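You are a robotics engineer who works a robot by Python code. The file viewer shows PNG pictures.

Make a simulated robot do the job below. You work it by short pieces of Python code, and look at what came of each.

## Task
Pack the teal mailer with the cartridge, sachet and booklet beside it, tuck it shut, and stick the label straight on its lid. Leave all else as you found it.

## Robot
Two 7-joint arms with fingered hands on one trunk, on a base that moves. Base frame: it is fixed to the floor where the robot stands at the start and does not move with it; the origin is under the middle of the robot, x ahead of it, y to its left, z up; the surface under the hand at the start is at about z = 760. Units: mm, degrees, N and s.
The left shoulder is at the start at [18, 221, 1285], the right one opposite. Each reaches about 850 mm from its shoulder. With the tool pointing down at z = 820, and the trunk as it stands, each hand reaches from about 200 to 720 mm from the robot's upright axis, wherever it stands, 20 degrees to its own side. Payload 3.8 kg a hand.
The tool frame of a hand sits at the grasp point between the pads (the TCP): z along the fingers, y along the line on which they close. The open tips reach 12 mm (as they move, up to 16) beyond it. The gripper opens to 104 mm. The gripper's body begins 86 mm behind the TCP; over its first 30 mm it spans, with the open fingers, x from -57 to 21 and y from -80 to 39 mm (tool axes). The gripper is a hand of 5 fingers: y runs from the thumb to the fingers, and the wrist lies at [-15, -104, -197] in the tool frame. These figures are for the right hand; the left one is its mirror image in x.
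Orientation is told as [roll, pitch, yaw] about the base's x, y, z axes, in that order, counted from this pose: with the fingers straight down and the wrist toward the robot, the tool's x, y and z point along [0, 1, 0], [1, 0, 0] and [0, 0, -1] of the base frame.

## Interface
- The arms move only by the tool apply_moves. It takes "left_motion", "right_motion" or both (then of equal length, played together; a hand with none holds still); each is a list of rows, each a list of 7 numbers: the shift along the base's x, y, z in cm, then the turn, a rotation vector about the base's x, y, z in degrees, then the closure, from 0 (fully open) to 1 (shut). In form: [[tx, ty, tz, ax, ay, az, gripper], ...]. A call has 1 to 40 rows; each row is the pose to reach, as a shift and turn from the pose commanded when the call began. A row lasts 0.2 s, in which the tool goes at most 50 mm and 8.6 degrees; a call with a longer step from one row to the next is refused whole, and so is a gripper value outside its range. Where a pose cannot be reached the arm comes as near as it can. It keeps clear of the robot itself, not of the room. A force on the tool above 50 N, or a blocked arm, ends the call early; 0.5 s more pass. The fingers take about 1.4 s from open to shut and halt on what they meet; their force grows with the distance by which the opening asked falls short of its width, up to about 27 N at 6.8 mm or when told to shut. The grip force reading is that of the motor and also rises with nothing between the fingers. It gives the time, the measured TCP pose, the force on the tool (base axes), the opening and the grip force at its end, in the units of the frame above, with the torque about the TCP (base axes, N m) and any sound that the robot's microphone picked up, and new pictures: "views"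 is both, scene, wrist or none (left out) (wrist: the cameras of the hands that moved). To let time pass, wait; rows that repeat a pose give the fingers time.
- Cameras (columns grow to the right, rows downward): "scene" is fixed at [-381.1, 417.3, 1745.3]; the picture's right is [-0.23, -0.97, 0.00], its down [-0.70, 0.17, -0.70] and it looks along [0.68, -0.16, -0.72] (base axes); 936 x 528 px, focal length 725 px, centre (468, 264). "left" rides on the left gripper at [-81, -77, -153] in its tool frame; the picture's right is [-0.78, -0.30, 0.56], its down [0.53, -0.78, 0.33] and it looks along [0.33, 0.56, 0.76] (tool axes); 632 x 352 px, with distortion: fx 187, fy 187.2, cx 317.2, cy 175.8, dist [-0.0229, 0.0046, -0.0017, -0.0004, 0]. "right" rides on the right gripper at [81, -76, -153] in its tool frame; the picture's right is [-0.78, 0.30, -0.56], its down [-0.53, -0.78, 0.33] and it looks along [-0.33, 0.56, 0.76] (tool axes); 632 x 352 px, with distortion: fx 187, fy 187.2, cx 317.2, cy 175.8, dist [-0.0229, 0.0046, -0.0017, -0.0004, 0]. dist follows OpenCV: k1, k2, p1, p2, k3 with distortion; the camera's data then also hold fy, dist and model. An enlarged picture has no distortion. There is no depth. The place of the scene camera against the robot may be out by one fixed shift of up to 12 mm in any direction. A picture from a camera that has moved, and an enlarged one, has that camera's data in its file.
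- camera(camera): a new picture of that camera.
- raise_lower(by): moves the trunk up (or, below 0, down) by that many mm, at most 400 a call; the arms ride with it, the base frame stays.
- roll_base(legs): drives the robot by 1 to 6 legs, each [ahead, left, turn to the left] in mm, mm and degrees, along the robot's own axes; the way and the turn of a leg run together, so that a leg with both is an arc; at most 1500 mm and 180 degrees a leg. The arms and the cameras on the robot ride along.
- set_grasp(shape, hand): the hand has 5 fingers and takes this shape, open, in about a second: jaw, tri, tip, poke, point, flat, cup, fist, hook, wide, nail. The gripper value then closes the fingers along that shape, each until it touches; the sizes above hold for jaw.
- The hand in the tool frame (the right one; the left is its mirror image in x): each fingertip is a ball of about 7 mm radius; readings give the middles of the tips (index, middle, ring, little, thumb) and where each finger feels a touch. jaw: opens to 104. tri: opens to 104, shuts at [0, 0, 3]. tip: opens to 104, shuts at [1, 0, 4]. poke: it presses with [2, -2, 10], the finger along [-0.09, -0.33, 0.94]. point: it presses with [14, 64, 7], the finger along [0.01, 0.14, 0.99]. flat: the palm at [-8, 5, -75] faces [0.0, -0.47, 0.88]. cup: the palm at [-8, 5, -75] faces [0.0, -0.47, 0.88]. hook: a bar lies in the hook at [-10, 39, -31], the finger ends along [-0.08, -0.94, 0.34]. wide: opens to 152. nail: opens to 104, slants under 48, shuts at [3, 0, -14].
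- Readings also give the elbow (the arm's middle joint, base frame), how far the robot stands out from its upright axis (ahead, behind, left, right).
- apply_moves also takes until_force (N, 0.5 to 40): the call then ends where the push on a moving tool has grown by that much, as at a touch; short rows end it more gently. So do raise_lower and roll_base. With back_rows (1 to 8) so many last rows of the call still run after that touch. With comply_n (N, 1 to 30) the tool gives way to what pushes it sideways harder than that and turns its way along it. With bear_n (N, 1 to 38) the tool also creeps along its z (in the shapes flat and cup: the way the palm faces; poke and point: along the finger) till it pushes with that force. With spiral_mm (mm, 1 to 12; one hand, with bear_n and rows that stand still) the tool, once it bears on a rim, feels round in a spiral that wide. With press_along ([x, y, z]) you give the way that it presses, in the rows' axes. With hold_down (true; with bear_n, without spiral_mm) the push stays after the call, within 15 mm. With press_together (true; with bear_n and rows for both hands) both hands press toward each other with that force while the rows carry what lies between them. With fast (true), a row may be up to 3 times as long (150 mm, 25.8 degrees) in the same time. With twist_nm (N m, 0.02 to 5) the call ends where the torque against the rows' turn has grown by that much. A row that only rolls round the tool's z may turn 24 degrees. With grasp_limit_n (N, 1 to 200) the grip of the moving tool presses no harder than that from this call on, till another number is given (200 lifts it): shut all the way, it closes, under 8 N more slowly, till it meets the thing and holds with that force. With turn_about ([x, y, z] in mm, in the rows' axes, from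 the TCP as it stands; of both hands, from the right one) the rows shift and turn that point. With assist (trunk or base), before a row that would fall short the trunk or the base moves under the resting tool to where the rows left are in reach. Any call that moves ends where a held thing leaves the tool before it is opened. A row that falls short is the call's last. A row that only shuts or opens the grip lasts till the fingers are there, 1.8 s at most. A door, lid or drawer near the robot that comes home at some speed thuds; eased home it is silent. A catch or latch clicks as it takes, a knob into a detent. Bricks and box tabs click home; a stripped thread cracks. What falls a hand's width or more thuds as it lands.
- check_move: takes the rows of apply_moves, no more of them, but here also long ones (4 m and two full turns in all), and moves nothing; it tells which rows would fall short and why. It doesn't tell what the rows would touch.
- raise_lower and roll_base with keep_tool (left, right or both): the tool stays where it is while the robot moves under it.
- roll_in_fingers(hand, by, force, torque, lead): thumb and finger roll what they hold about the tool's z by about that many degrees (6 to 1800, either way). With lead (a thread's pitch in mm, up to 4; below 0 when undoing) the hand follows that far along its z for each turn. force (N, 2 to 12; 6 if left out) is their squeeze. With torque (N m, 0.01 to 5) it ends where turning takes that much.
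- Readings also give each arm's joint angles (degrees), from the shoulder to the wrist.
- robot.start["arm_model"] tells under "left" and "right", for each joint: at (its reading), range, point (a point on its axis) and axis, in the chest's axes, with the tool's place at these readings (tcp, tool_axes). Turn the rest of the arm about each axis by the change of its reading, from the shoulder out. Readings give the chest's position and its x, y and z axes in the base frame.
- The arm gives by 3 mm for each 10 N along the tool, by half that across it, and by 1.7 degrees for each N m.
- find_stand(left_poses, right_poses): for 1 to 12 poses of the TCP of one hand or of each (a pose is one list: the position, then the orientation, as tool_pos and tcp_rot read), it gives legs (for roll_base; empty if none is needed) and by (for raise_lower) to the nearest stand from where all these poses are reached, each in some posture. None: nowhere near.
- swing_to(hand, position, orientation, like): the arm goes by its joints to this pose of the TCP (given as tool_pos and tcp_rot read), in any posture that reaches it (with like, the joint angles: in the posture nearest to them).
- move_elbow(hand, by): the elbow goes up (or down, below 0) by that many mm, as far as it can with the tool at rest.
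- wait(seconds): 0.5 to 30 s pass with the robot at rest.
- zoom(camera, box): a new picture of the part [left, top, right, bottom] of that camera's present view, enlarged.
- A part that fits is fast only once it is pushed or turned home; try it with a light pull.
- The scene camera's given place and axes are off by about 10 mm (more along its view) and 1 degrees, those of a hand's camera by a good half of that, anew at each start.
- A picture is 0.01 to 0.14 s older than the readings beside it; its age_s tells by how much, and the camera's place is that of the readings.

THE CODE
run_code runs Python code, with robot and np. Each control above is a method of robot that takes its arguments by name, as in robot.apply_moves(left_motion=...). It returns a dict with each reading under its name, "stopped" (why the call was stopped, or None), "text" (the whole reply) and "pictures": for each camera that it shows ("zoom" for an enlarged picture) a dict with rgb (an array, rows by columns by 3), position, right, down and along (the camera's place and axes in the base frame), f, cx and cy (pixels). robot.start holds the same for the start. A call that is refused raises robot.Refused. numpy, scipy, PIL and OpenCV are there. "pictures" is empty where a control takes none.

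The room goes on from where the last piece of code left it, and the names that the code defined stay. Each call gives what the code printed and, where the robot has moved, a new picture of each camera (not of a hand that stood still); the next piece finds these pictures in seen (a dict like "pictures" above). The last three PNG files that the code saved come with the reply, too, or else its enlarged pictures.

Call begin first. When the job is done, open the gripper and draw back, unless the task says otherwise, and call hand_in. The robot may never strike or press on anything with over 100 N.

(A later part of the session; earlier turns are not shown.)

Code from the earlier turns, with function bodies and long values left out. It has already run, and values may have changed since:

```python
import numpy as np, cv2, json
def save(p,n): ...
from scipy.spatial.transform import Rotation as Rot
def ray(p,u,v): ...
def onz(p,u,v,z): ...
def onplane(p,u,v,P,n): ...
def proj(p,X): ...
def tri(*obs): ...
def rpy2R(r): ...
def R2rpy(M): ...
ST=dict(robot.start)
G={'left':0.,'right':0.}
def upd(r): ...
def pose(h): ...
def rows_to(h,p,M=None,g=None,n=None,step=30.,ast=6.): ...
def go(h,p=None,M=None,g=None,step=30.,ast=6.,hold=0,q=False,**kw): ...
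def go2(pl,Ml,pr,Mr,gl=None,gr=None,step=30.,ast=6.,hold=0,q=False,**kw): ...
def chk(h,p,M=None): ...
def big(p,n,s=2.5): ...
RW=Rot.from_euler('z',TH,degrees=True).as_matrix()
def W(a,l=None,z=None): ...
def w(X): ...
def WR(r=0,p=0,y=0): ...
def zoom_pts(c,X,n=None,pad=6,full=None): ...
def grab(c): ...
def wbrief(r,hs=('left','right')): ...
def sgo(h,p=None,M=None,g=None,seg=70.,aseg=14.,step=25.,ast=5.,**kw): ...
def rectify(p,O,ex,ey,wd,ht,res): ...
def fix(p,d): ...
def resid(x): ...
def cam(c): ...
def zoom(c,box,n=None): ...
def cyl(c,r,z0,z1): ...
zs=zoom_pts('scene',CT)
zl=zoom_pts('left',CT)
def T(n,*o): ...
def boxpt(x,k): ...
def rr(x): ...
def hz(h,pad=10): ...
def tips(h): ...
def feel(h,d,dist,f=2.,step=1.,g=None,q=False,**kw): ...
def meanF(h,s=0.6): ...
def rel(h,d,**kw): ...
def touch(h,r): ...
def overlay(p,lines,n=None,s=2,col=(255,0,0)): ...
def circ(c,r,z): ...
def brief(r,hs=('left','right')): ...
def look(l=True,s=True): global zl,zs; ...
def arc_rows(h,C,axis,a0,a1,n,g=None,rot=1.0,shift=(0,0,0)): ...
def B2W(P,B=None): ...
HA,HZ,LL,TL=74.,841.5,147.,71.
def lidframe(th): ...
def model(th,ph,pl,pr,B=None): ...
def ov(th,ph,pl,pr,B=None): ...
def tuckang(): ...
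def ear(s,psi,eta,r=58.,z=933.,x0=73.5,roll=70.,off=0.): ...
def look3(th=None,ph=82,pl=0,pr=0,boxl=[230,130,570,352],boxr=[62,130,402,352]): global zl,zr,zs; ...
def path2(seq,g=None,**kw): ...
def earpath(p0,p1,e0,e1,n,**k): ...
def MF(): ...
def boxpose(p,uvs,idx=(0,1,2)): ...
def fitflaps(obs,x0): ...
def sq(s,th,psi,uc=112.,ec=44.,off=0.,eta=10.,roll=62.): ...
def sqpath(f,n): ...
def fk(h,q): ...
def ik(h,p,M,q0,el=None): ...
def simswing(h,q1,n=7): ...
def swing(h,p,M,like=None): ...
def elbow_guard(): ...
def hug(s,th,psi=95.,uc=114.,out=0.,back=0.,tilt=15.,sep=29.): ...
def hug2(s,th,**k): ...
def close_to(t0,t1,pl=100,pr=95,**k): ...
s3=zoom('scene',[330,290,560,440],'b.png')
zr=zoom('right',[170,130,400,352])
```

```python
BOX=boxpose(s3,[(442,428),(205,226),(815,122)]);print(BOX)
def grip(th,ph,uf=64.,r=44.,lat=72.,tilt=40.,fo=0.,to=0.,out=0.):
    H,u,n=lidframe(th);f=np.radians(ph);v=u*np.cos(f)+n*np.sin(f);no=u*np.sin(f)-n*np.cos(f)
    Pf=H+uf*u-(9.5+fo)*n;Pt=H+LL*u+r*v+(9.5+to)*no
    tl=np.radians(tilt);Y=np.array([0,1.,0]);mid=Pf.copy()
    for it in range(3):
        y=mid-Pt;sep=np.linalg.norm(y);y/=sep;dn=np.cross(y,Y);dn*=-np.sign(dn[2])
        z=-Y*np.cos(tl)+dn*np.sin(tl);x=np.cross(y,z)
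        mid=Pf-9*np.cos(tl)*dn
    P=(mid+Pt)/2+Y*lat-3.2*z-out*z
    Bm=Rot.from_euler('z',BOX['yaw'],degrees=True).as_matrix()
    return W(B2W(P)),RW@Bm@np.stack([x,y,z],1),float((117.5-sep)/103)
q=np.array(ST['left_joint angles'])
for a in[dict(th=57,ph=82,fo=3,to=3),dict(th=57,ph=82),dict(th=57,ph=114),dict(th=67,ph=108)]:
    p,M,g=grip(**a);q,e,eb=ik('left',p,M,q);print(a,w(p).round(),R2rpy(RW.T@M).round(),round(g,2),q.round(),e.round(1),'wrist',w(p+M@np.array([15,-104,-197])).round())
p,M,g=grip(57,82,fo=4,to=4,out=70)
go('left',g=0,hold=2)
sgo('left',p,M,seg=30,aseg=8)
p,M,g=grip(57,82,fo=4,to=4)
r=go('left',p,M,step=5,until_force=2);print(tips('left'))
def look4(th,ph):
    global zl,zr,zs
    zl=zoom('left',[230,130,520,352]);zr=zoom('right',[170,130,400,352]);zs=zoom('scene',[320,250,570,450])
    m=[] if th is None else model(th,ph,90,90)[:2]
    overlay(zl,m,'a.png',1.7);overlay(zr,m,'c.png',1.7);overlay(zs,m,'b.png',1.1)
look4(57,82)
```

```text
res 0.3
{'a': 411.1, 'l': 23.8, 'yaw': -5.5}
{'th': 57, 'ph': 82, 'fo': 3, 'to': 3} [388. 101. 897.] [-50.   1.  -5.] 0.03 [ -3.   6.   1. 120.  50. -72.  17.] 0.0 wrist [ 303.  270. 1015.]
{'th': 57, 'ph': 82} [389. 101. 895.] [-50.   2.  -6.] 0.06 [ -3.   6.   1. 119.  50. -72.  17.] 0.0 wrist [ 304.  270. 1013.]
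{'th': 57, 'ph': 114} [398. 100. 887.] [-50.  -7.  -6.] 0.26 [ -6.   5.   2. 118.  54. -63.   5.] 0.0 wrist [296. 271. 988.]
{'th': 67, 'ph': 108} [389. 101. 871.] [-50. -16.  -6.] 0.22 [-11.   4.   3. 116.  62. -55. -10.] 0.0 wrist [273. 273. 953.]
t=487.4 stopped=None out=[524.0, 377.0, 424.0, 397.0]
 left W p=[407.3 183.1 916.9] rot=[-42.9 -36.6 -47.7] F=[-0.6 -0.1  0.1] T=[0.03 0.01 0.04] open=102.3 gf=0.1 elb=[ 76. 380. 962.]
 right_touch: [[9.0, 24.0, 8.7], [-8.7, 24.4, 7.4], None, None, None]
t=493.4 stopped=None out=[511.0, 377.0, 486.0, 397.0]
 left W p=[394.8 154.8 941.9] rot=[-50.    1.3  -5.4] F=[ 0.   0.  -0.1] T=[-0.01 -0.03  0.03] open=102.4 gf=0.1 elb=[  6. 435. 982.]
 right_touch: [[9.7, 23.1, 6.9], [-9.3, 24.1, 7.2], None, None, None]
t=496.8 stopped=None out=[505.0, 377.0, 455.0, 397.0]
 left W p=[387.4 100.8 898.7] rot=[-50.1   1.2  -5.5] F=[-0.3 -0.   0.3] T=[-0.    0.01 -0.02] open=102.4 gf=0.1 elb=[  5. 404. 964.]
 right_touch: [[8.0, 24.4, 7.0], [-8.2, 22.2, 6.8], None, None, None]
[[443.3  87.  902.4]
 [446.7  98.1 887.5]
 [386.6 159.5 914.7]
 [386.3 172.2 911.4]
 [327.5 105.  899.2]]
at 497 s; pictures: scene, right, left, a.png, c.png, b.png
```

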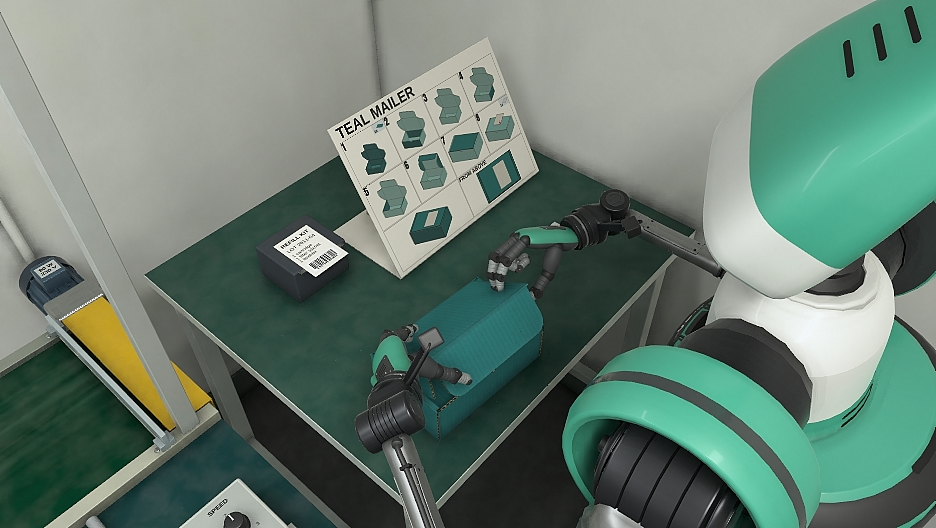

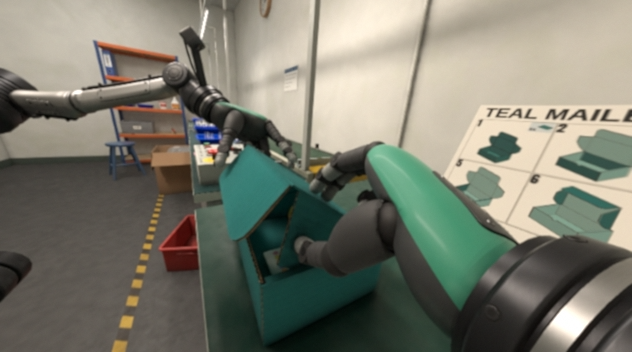

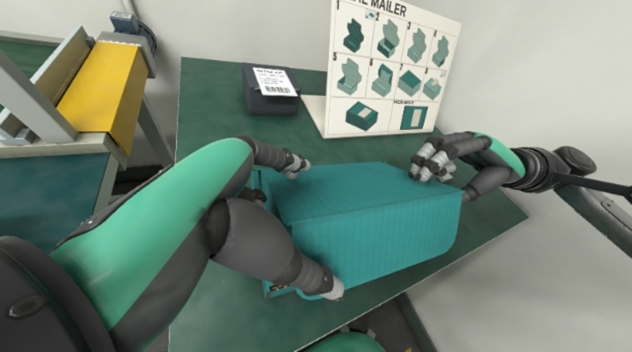

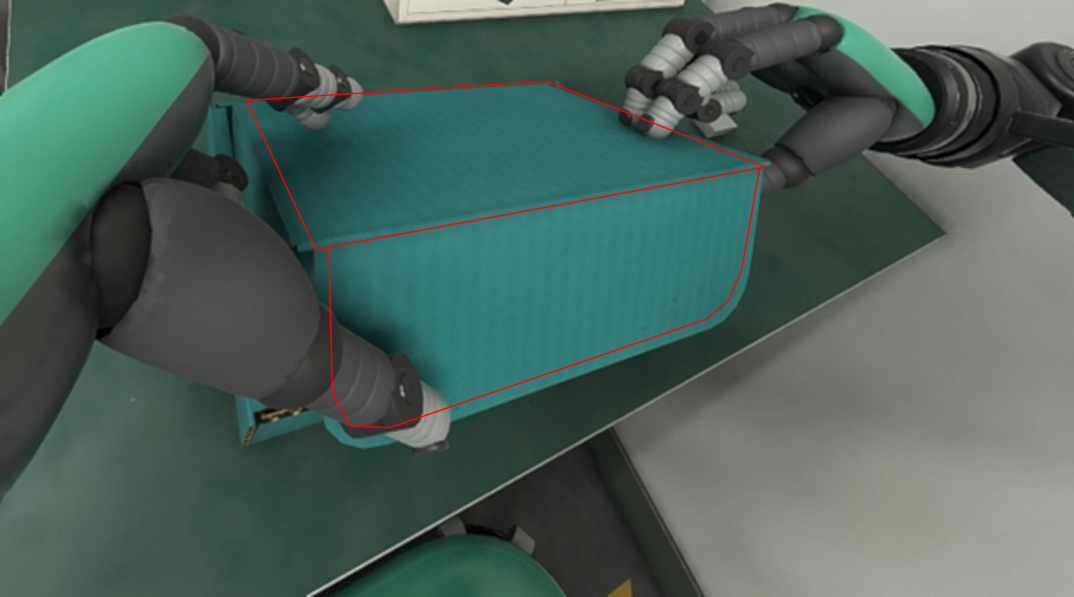

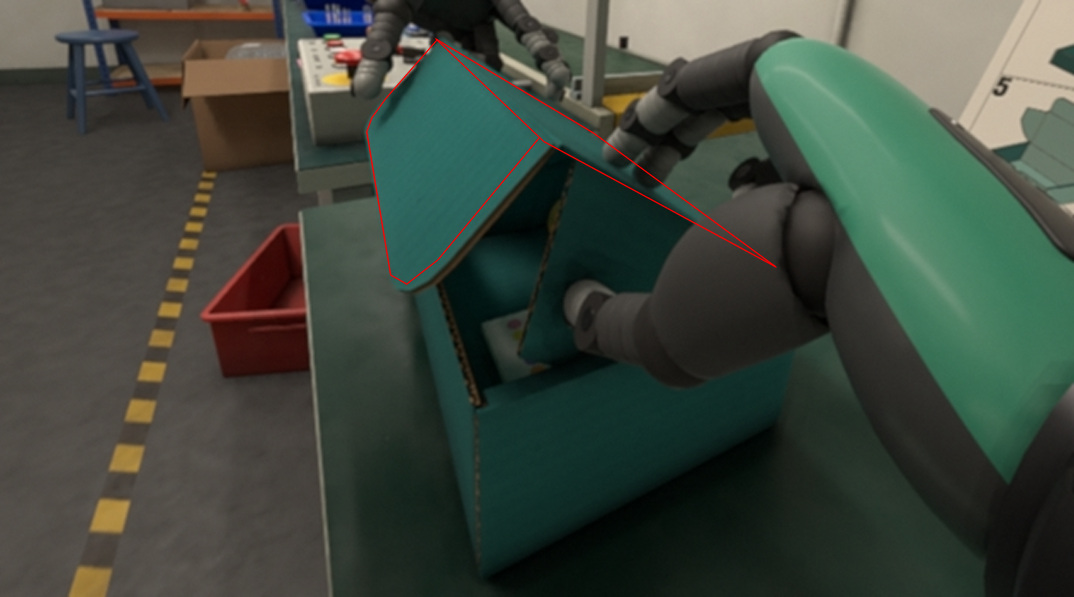

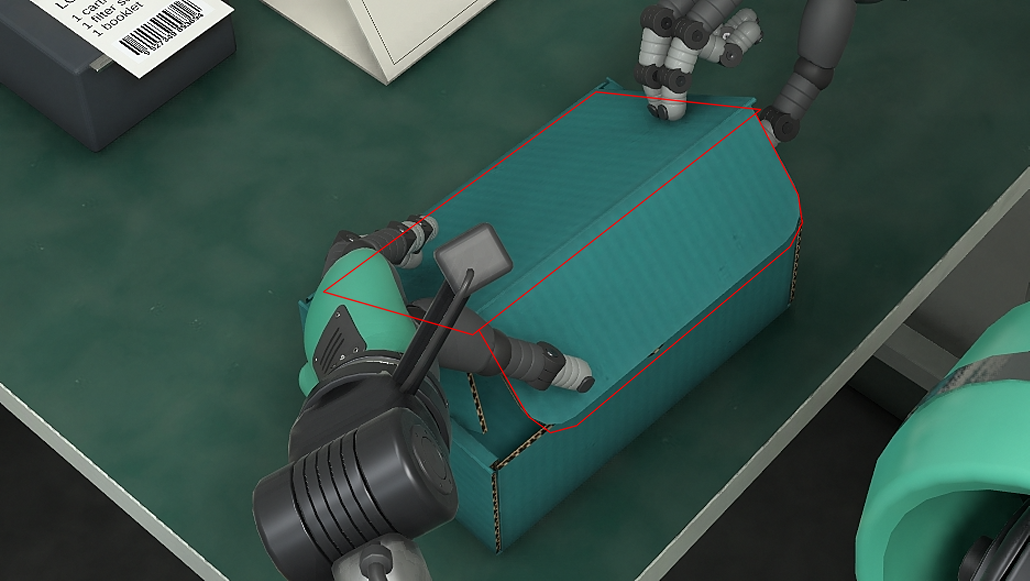

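```python
def path1(h,seq,**kw):
    p0,M0=pose(h);rows=[list((p-p0)/10)+list(Rot.from_matrix(M@M0.T).as_rotvec(degrees=True))+[float(np.clip(g,0,1))] for p,M,g in seq]
    c=robot.check_move(**{h+'_motion':rows})['text']
    if 'every row' not in c: raise RuntimeError(c)
    G[h]=rows[-1][6]
    r=upd(robot.apply_moves(**{h+'_motion':rows},**kw));brief(r);return r
K=dict(lat=77,tilt=35)
p,M,g=grip(57,82,fo=3,to=4,**K);go('left',p,M,step=3,ast=2,q=True)
H,u,n=lidframe(57);r=feel('left',Rot.from_euler('z',BOX['yaw'],degrees=True).apply(n),8,f=1.6,step=0.6);MF()
tm=tips('left')[1];Pb=Rot.from_euler('z',-BOX['yaw'],degrees=True).apply(tm-[BOX['a'],BOX['l'],0]);print('finger in lid frame u,n',(Pb-H)@u,(Pb-H)@n)
```

```text
t=500.7 stopped=stopped in row 11 (left hand): the force on the tool changed by as much as was asked; the commanded pose now lies on the row's line, as far along as the tool got out=[503.0, 377.0, 455.0, 397.0]
 left W p=[385.9 106.7 892.7] rot=[-54.9   1.5  -5.6] F=[ 0.6 -0.1  1.7] T=[-0.   -0.12  0.01] open=103.2 gf=0.1 elb=[ -5. 406. 961.]
 left_touch: [None, [12.0, 56.2, 6.6], None, None, None]
 right_touch: [None, [-9.0, 22.7, 7.5], None, None, None]
 mean F L [0.2 0.  2. ] R [-0.1  0.4  0.7]
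finger in lid frame u,n 63.34102714687621 -8.05438891531218
at 501 s; pictures: scene, left
```

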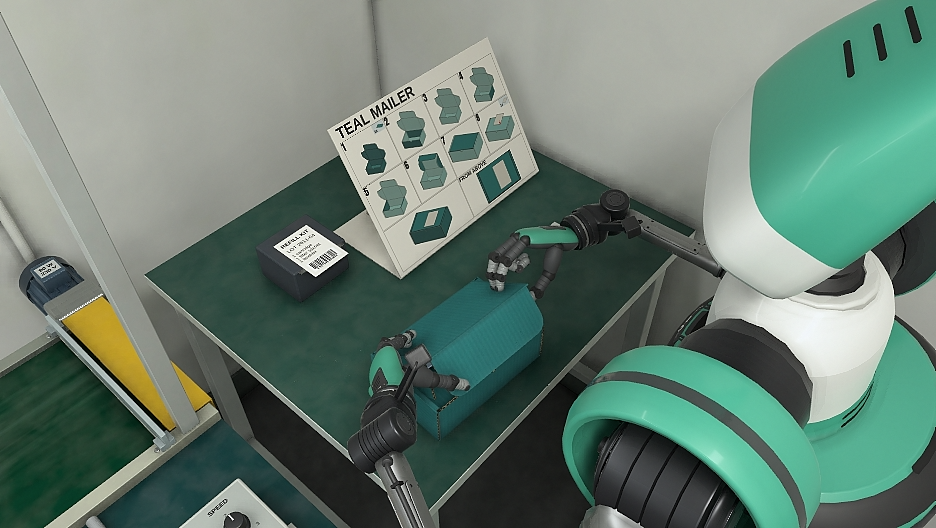

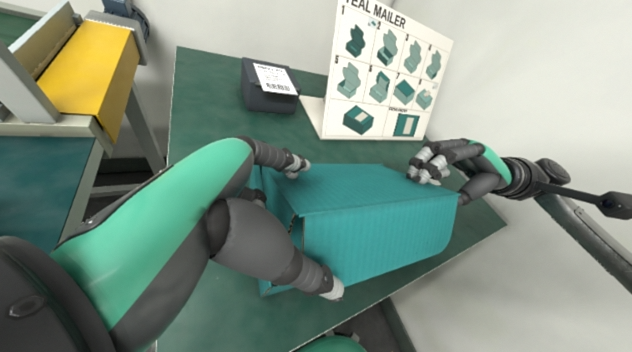

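```python
r=path1('left',[grip(57,ph,fo=-1.5,**K) for ph in np.linspace(80,100,9)],until_force=10);MF();print(tips('left')[[1,4]],r['left_fingertips'])
look4(57,100)
```

```text
t=503.6 stopped=None out=[507.0, 377.0, 450.0, 397.0]
 left W p=[392.6 103.9 888.3] rot=[-54.9  -3.2  -5.7] F=[-0.7 -1.1  2.4] T=[-0.04 -0.08  0.05] open=80.9 gf=4.2 elb=[ -8. 398. 962.]
 right W p=[382.6 -77.2 886.7] rot=[ 43.2 -36.3  37.1] F=[-0.5 -0.1  0.5] T=[0.03 0.   0.04] open=43.7 gf=0.0 elb=[  11. -309.  937.]
 left_touch: [None, [11.2, 47.3, 6.4], None, None, [2.0, -35.4, 5.0]]
 mean F L [-0.1 -0.8  2.1] R [ 0.2 -0.   0.6]
[[443.6  99.5 882.3]
 [346.8 106.9 884.1]] [[-7.9, 43.3, 4.5], [7.8, 50.8, 4.4], [25.3, -5.1, -63.4], [37.4, -5.8, -67.9], [-1.1, -42.4, 3.7]]
at 504 s; pictures: scene, left, a.png, c.png, b.png
```

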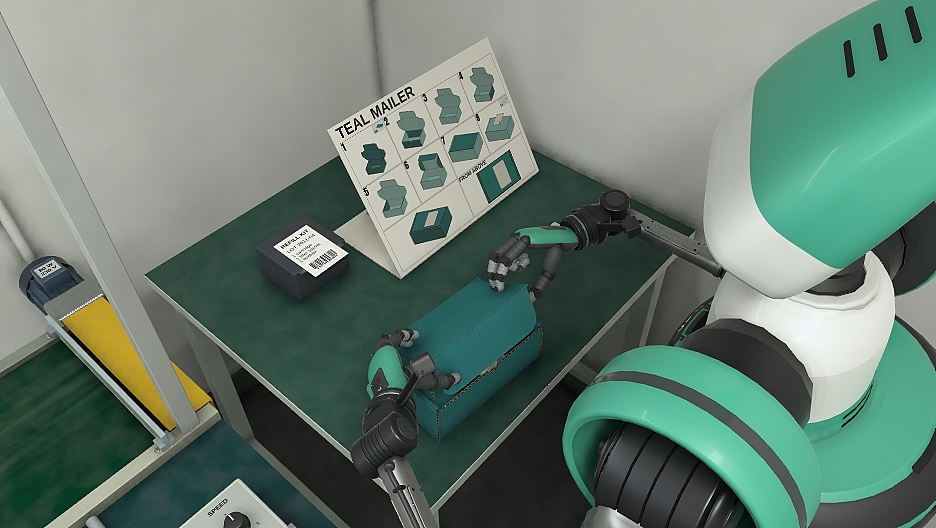

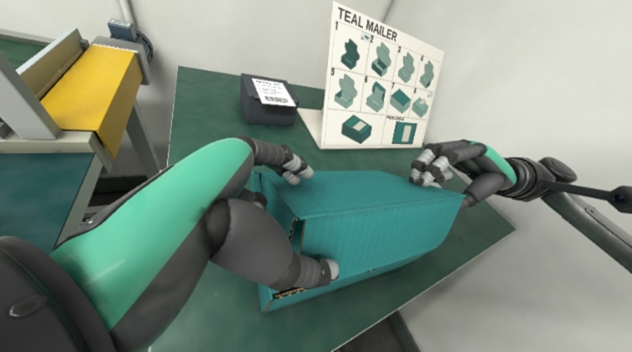

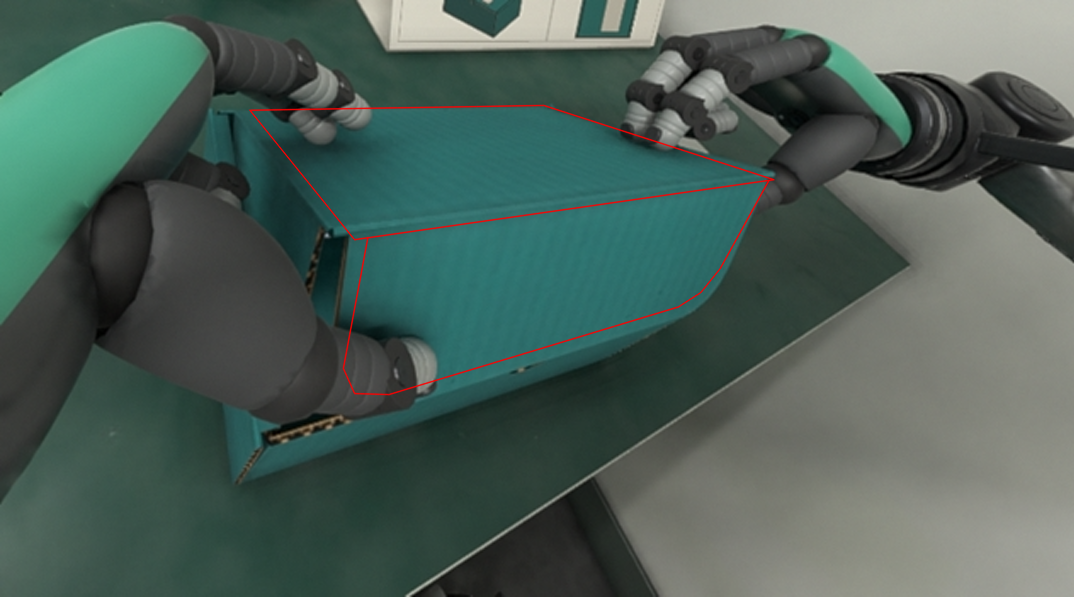

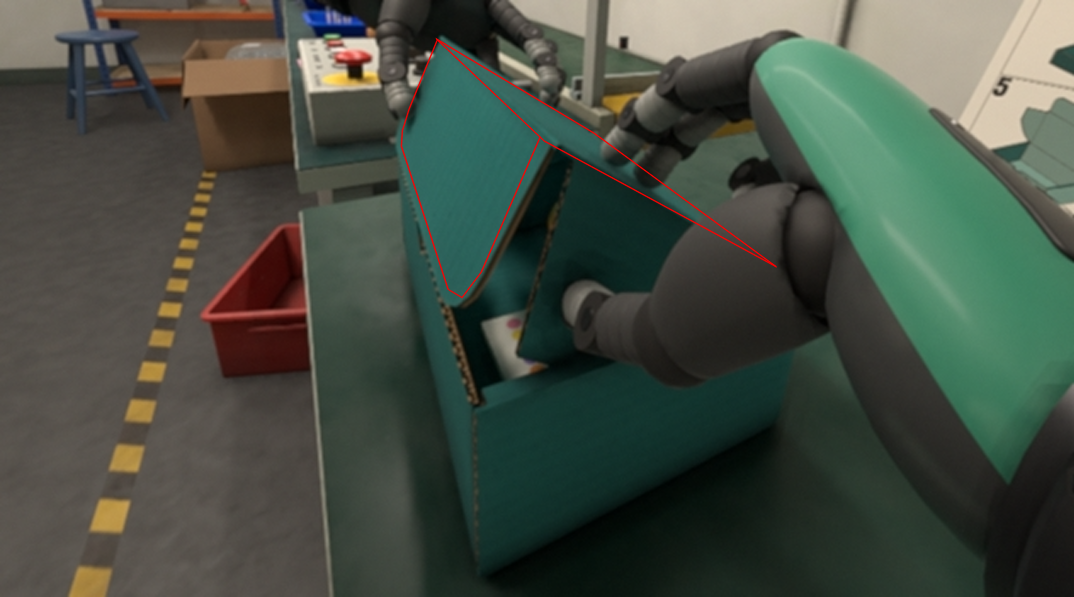

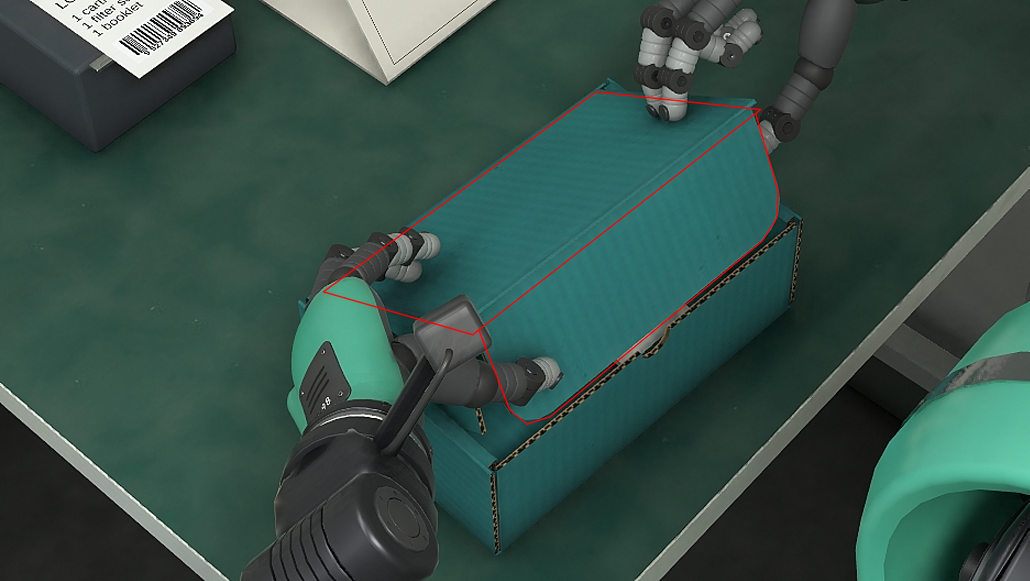

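```python
r=path1('left',[grip(57,ph,fo=-1.5,**K) for ph in np.linspace(100,114,8)[1:]],until_force=10);MF();print(tips('left')[[1,4]],r['left_fingertips'])
look4(57,113)
```

```text
t=506.3 stopped=None out=[508.0, 377.0, 447.0, 397.0]
 left W p=[396.3 107.7 888.6] rot=[-55.1  -7.   -5.1] F=[-1.2  0.4  1.4] T=[0.03 0.05 0.04] open=77.7 gf=3.4 elb=[-14. 398. 960.]
 right W p=[382.5 -77.1 886.9] rot=[ 43.2 -36.3  37.1] F=[-0.1  0.3  0.1] T=[-0.01 -0.01  0.01] open=42.0 gf=0.1 elb=[  11. -309.  937.]
 left_touch: [None, None, None, None, [1.3, -37.7, 5.5]]
 right_touch: [[8.0, 23.8, 7.9], None, None, None, None]
 mean F L [-0.6 -0.1  1.2] R [0.1 0.  0.3]
[[443.6 105.6 885.2]
 [350.  108.9 881.7]] [[-8.2, 41.9, 5.0], [7.4, 47.6, 3.9], [25.2, -7.5, -58.4], [35.9, -7.4, -64.6], [-2.3, -44.2, 3.9]]
at 507 s; pictures: scene, left, a.png, c.png, b.png
```

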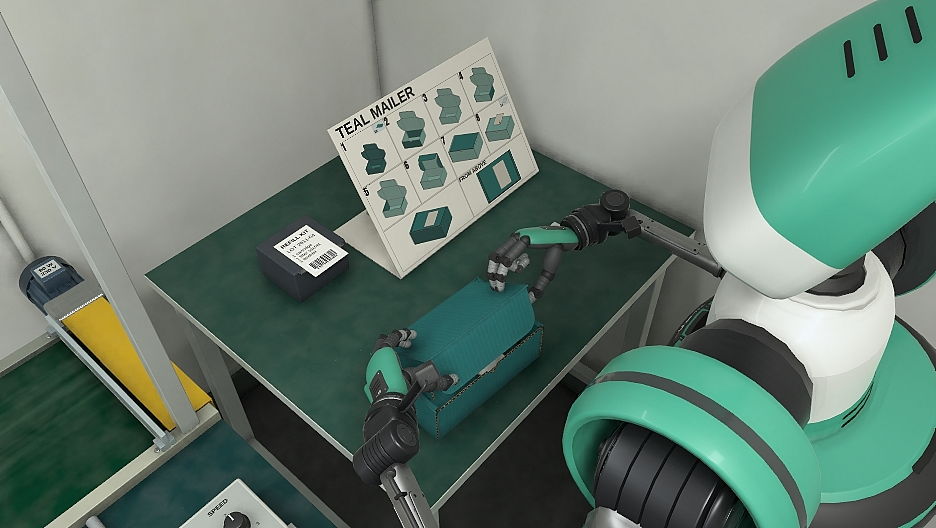

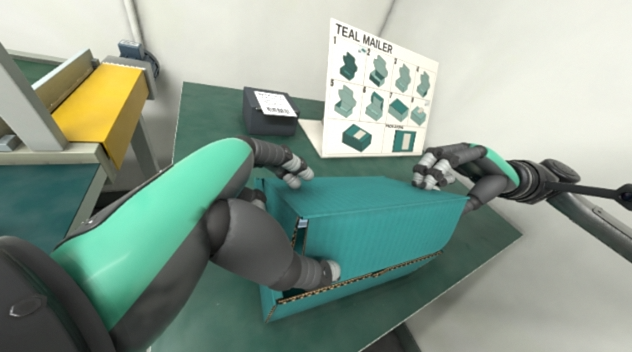

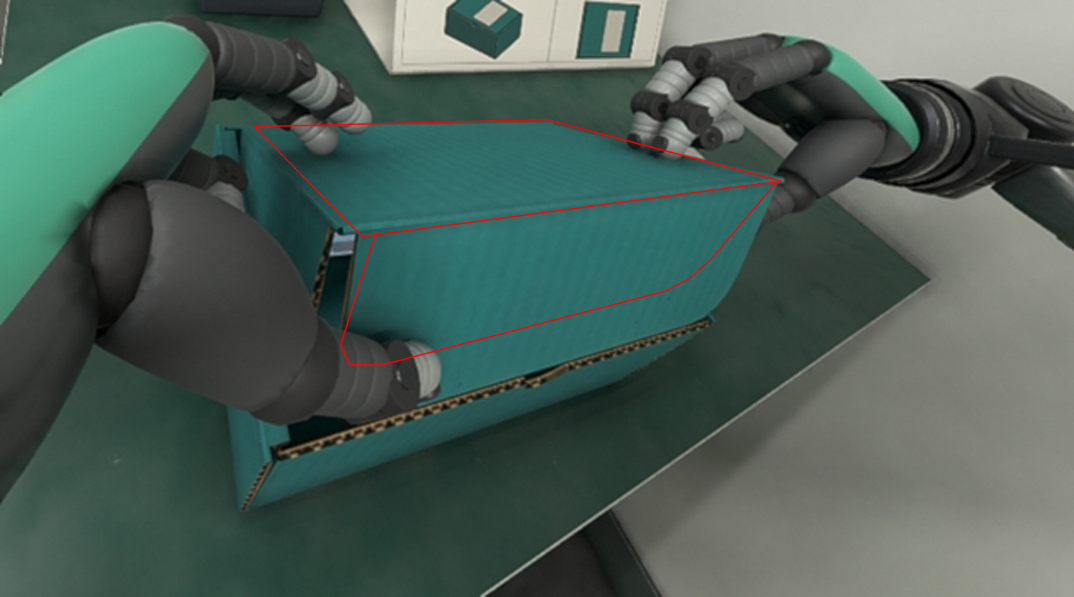

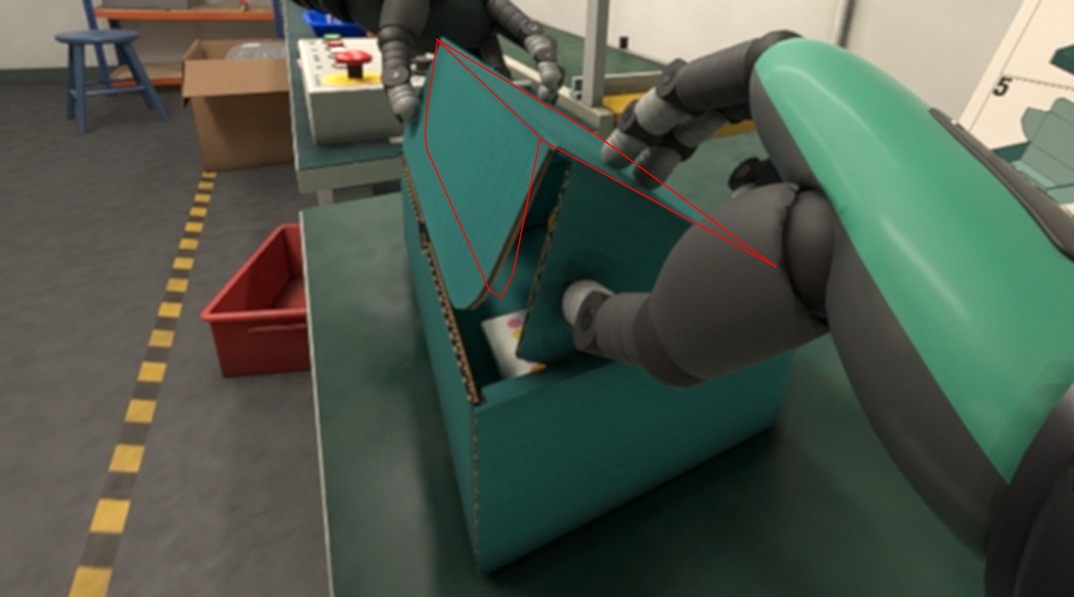

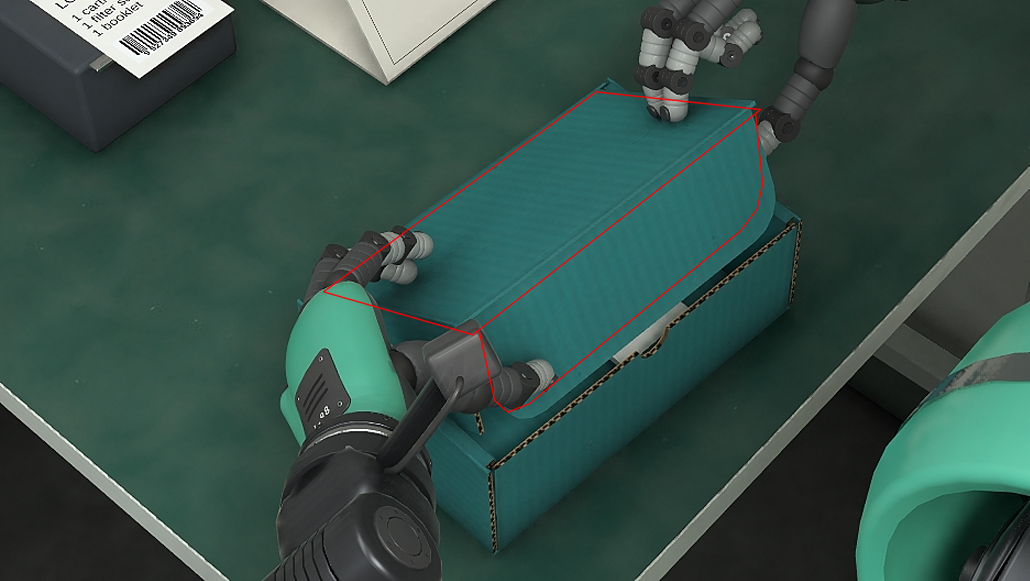

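```python
print(G)
p,M=pose('left');g0=G['left']
r=path1('left',[(p+M@np.array([0,3.,0])*t+np.array([0,0,-1.5])*t,M,g0+0.09*t) for t in np.arange(1,7)/6],until_force=10);MF();print(tips('left')[[1,4]],r['left_fingertips'])
look4(57,110)
```

```text
{'left': 0.26698622500561936, 'right': 0.58}
t=510.0 stopped=None out=[511.0, 377.0, 446.0, 397.0]
 left W p=[401.9 106.6 887.5] rot=[-55.1  -7.1  -5. ] F=[-1.5  0.7  3.4] T=[ 0.01 -0.08 -0.01] open=62.5 gf=1.8 elb=[ -5. 396. 957.]
 right W p=[382.6 -77.  886.8] rot=[ 43.2 -36.3  37.1] F=[ 0.8 -1.   0.7] T=[ 0.03  0.01 -0.01] open=43.1 gf=0.1 elb=[  11. -309.  937.]
 left_touch: [None, [11.9, 42.4, 8.0], None, None, [2.0, -30.7, 3.9]]
 right_touch: [[7.8, 23.9, 8.6], [-7.7, 23.6, 8.6], None, None, None]
 mean F L [-1.1 -0.   3. ] R [ 0.4 -0.3  0.7]
[[445.5 103.6 884.5]
 [361.6 107.7 881.8]] [[-9.4, 36.2, 3.7], [7.2, 43.3, 4.0], [24.9, -8.0, -62.3], [36.2, -6.9, -68.5], [0.1, -38.2, 3.2]]
at 511 s; pictures: scene, left, a.png, c.png, b.png
```

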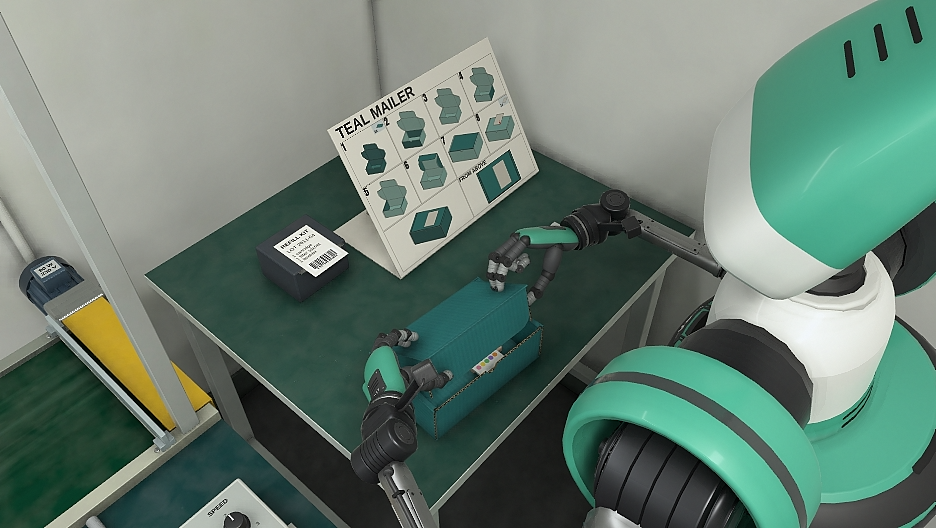

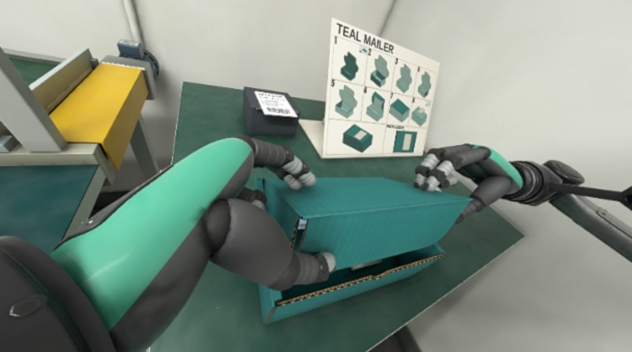

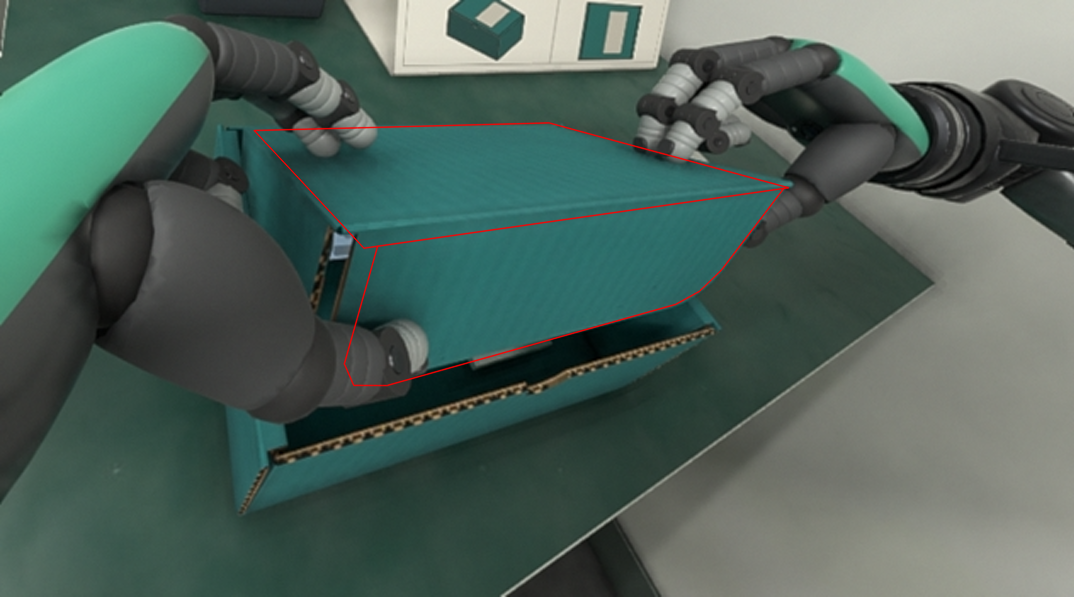

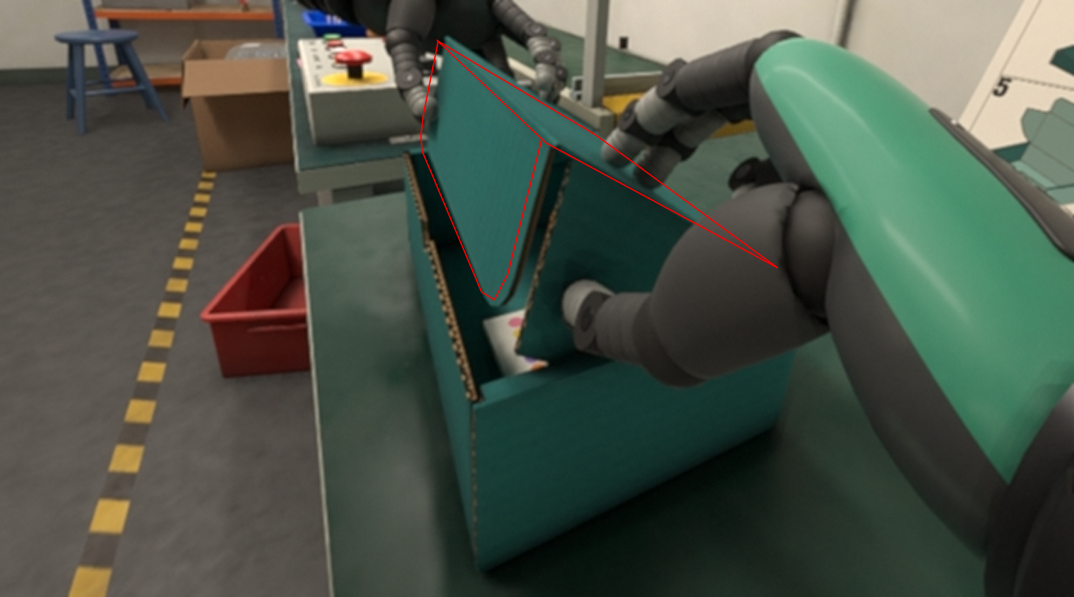

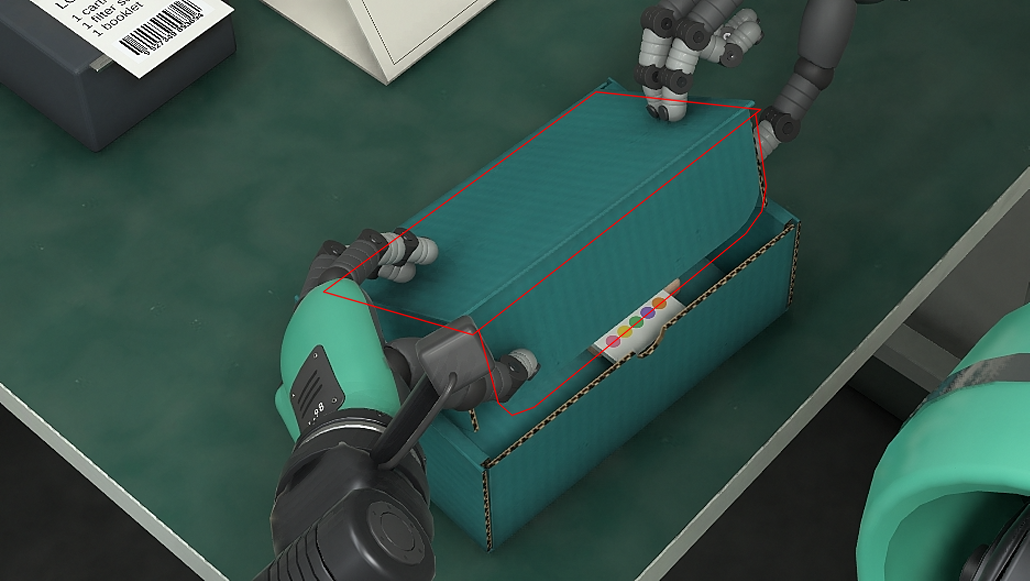

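```python
def Bax():
    Bm=Rot.from_euler('z',BOX['yaw'],degrees=True);return W(B2W([HA,0,HZ])),W(Bm.apply([0,1.,0])),W(Bm.apply([1.,0,0]))
def about(ps,C,ax,deg,rot=1.):
    p,M=ps;return C+Rot.from_rotvec(ax*deg,degrees=True).apply(p-C),Rot.from_rotvec(ax*deg*rot,degrees=True).as_matrix()@M
Hh,ay,ax=Bax()
ft=W(tips('right')[:2].mean(0));ps=pose('right')
r=path1('right',[(*about(ps,ft,ax,-d),G['right']) for d in np.linspace(0,15,8)[1:]],until_force=5);print(tips('right'))
pl,pr=pose('left'),pose('right')
r=path2([(about(pl,Hh,ay,-d),about(pr,Hh,ay,-d)) for d in np.linspace(0,9,10)[1:]],until_force=6);MF()
print(tips('left')[[1,4]],tips('right')[[0,1,4]])
look4(66,110)
```

```text
t=512.8 stopped=None out=[511.0, 377.0, 446.0, 438.0]
 left W p=[401.5 106.6 887.2] rot=[-55.2  -6.9  -5.1] F=[ 0.2 -0.   3.9] T=[ 0.02 -0.11 -0.01] open=66.9 gf=1.1 elb=[ -5. 396. 957.]
 right W p=[383.7 -80.5 893.9] rot=[ 31.  -25.7  43.5] F=[ 1.  -0.1  0. ] T=[-0.01 -0.02  0.  ] open=43.0 gf=0.1 elb=[  23. -339.  954.]
 left_touch: [None, [12.0, 42.2, 8.6], None, None, [1.9, -34.9, 3.5]]
[[ 397.1  -57.   907. ]
 [ 407.9  -63.8  899.6]
 [ 403.1 -130.6  921.4]
 [ 411.7 -141.7  921.7]
 [ 364.2  -97.6  879.3]]
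t=515.0 stopped=None out=[502.0, 377.0, 437.0, 429.0]
 left W p=[394.  106.5 872.3] rot=[-55.2 -15.9  -5.3] F=[-0.8  1.1  4.3] T=[ 0.01 -0.13 -0.05] open=67.0 gf=0.2 elb=[-31. 390. 951.]
 right W p=[375.4 -80.5 878.8] rot=[ 22.9 -31.4  47.2] F=[ 0.  -0.1  0.8] T=[ 0.02 -0.03  0.02] open=42.6 gf=0.1 elb=[  -3. -333.  950.]
 left_touch: [None, [12.6, 43.7, 8.5], None, None, [1.2, -35.0, 4.0]]
 mean F L [-1.2  0.7  3.5] R [-0.1  0.   0. ]
[[439.7 102.9 875.6]
 [354.9 107.2 858.9]] [[385.1 -55.6 893.1]
 [398.4 -63.7 887.7]
 [358.3 -97.8 861.4]]
at 516 s; pictures: scene, right, left, a.png, c.png, b.png
```

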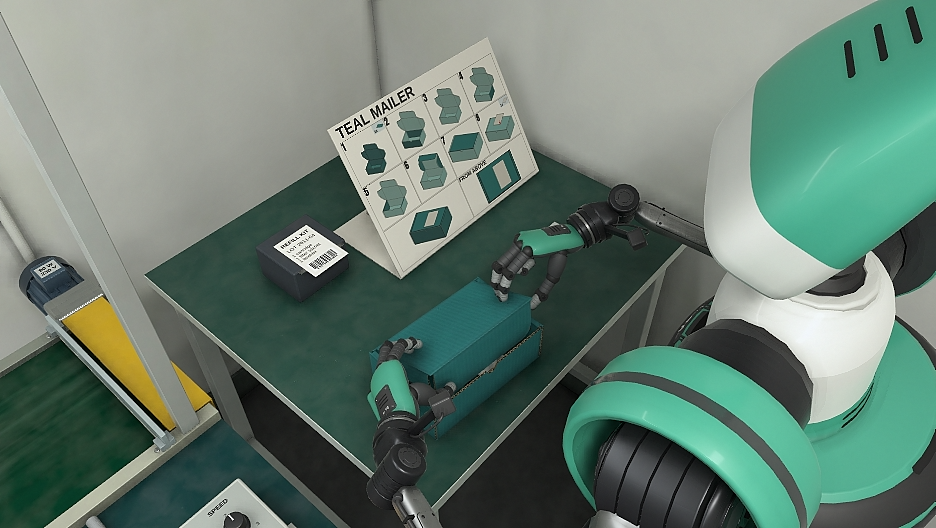

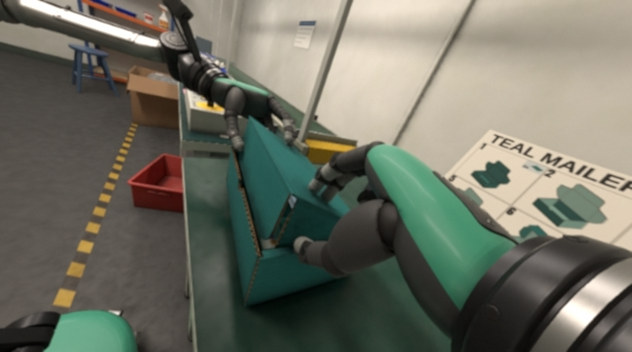

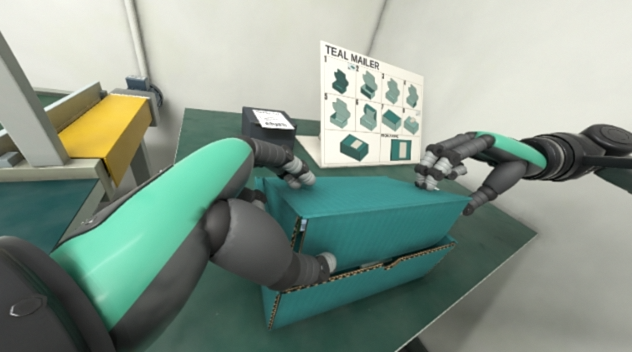

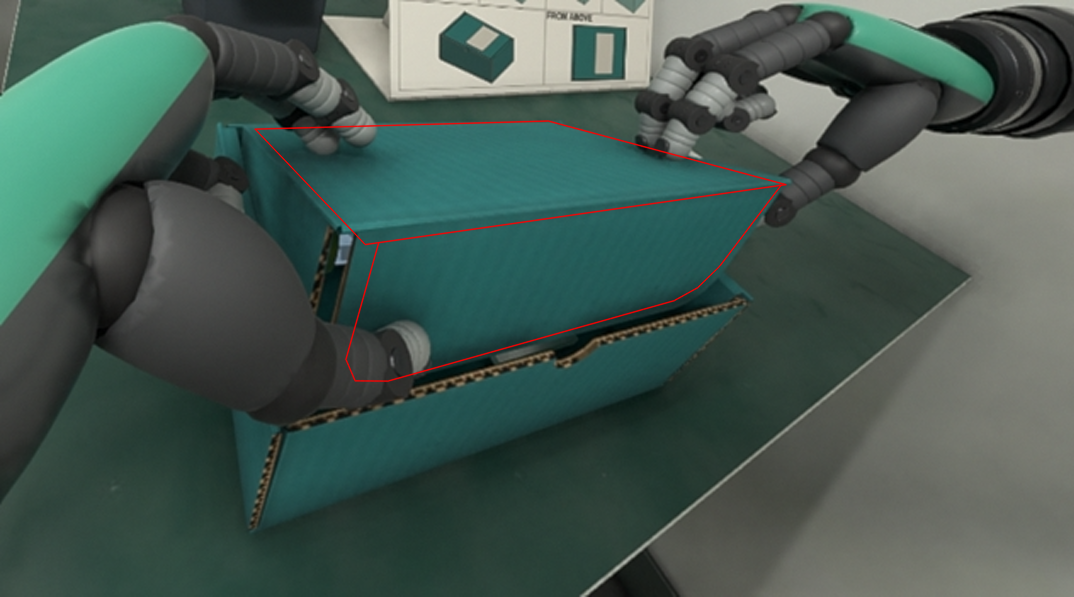

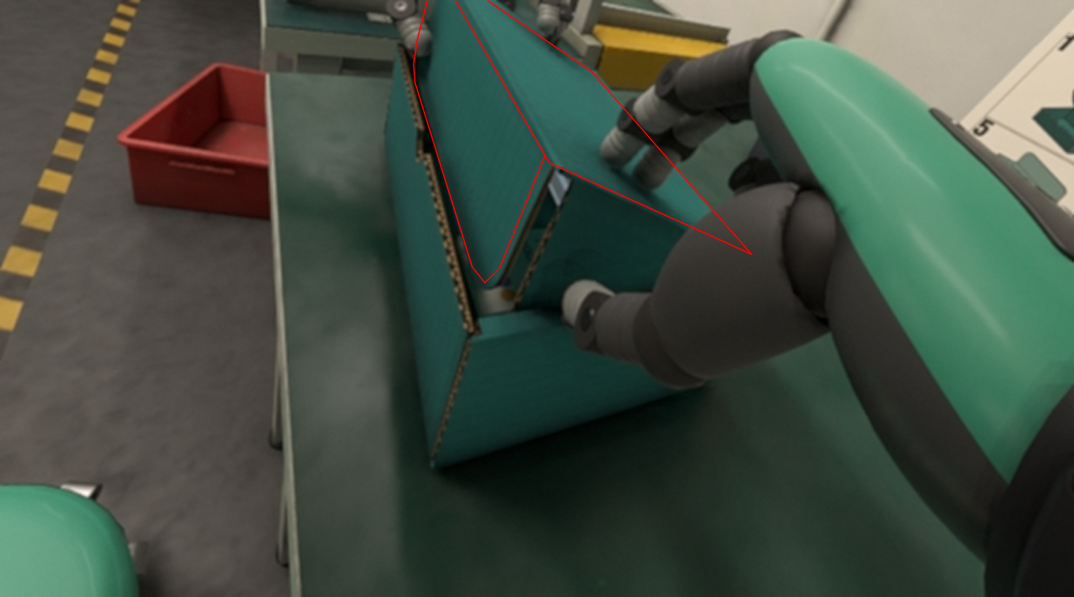

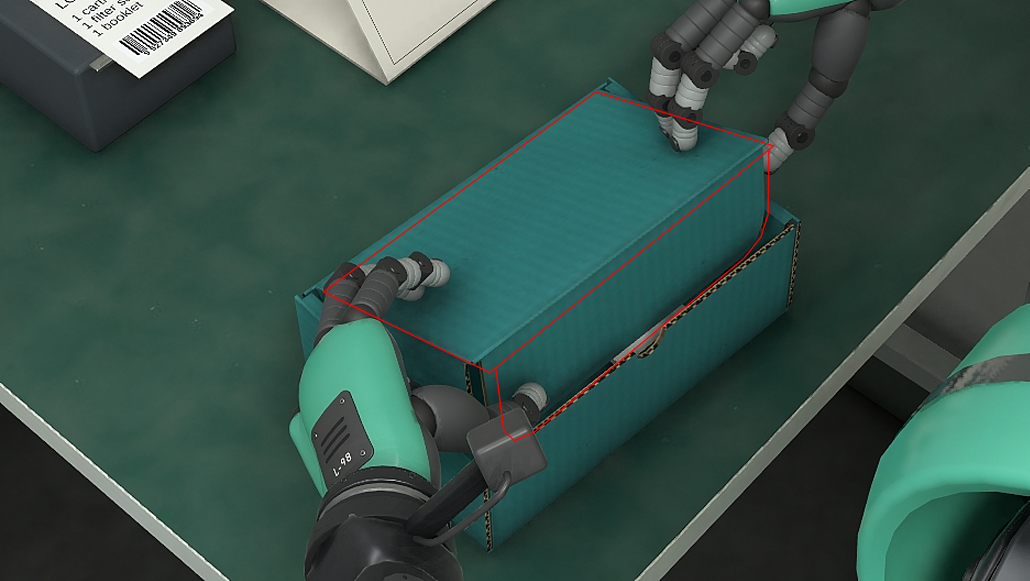

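```python
import inspect
print(G)
print(tips('left'),tips('right'))
look4(None,None)
```

```text
{'left': 0.3569862250056194, 'right': 0.58}
[[429.2  95.  887.7]
 [439.7 102.9 875.6]
 [389.8 167.1 882.1]
 [391.2 179.5 875.7]
 [354.9 107.2 858.9]] [[ 385.1  -55.6  893.1]
 [ 398.4  -63.7  887.7]
 [ 390.1 -130.2  909.5]
 [ 398.5 -141.3  911.4]
 [ 358.3  -97.8  861.4]]
at 516 s; pictures: a.png, c.png, b.png
```

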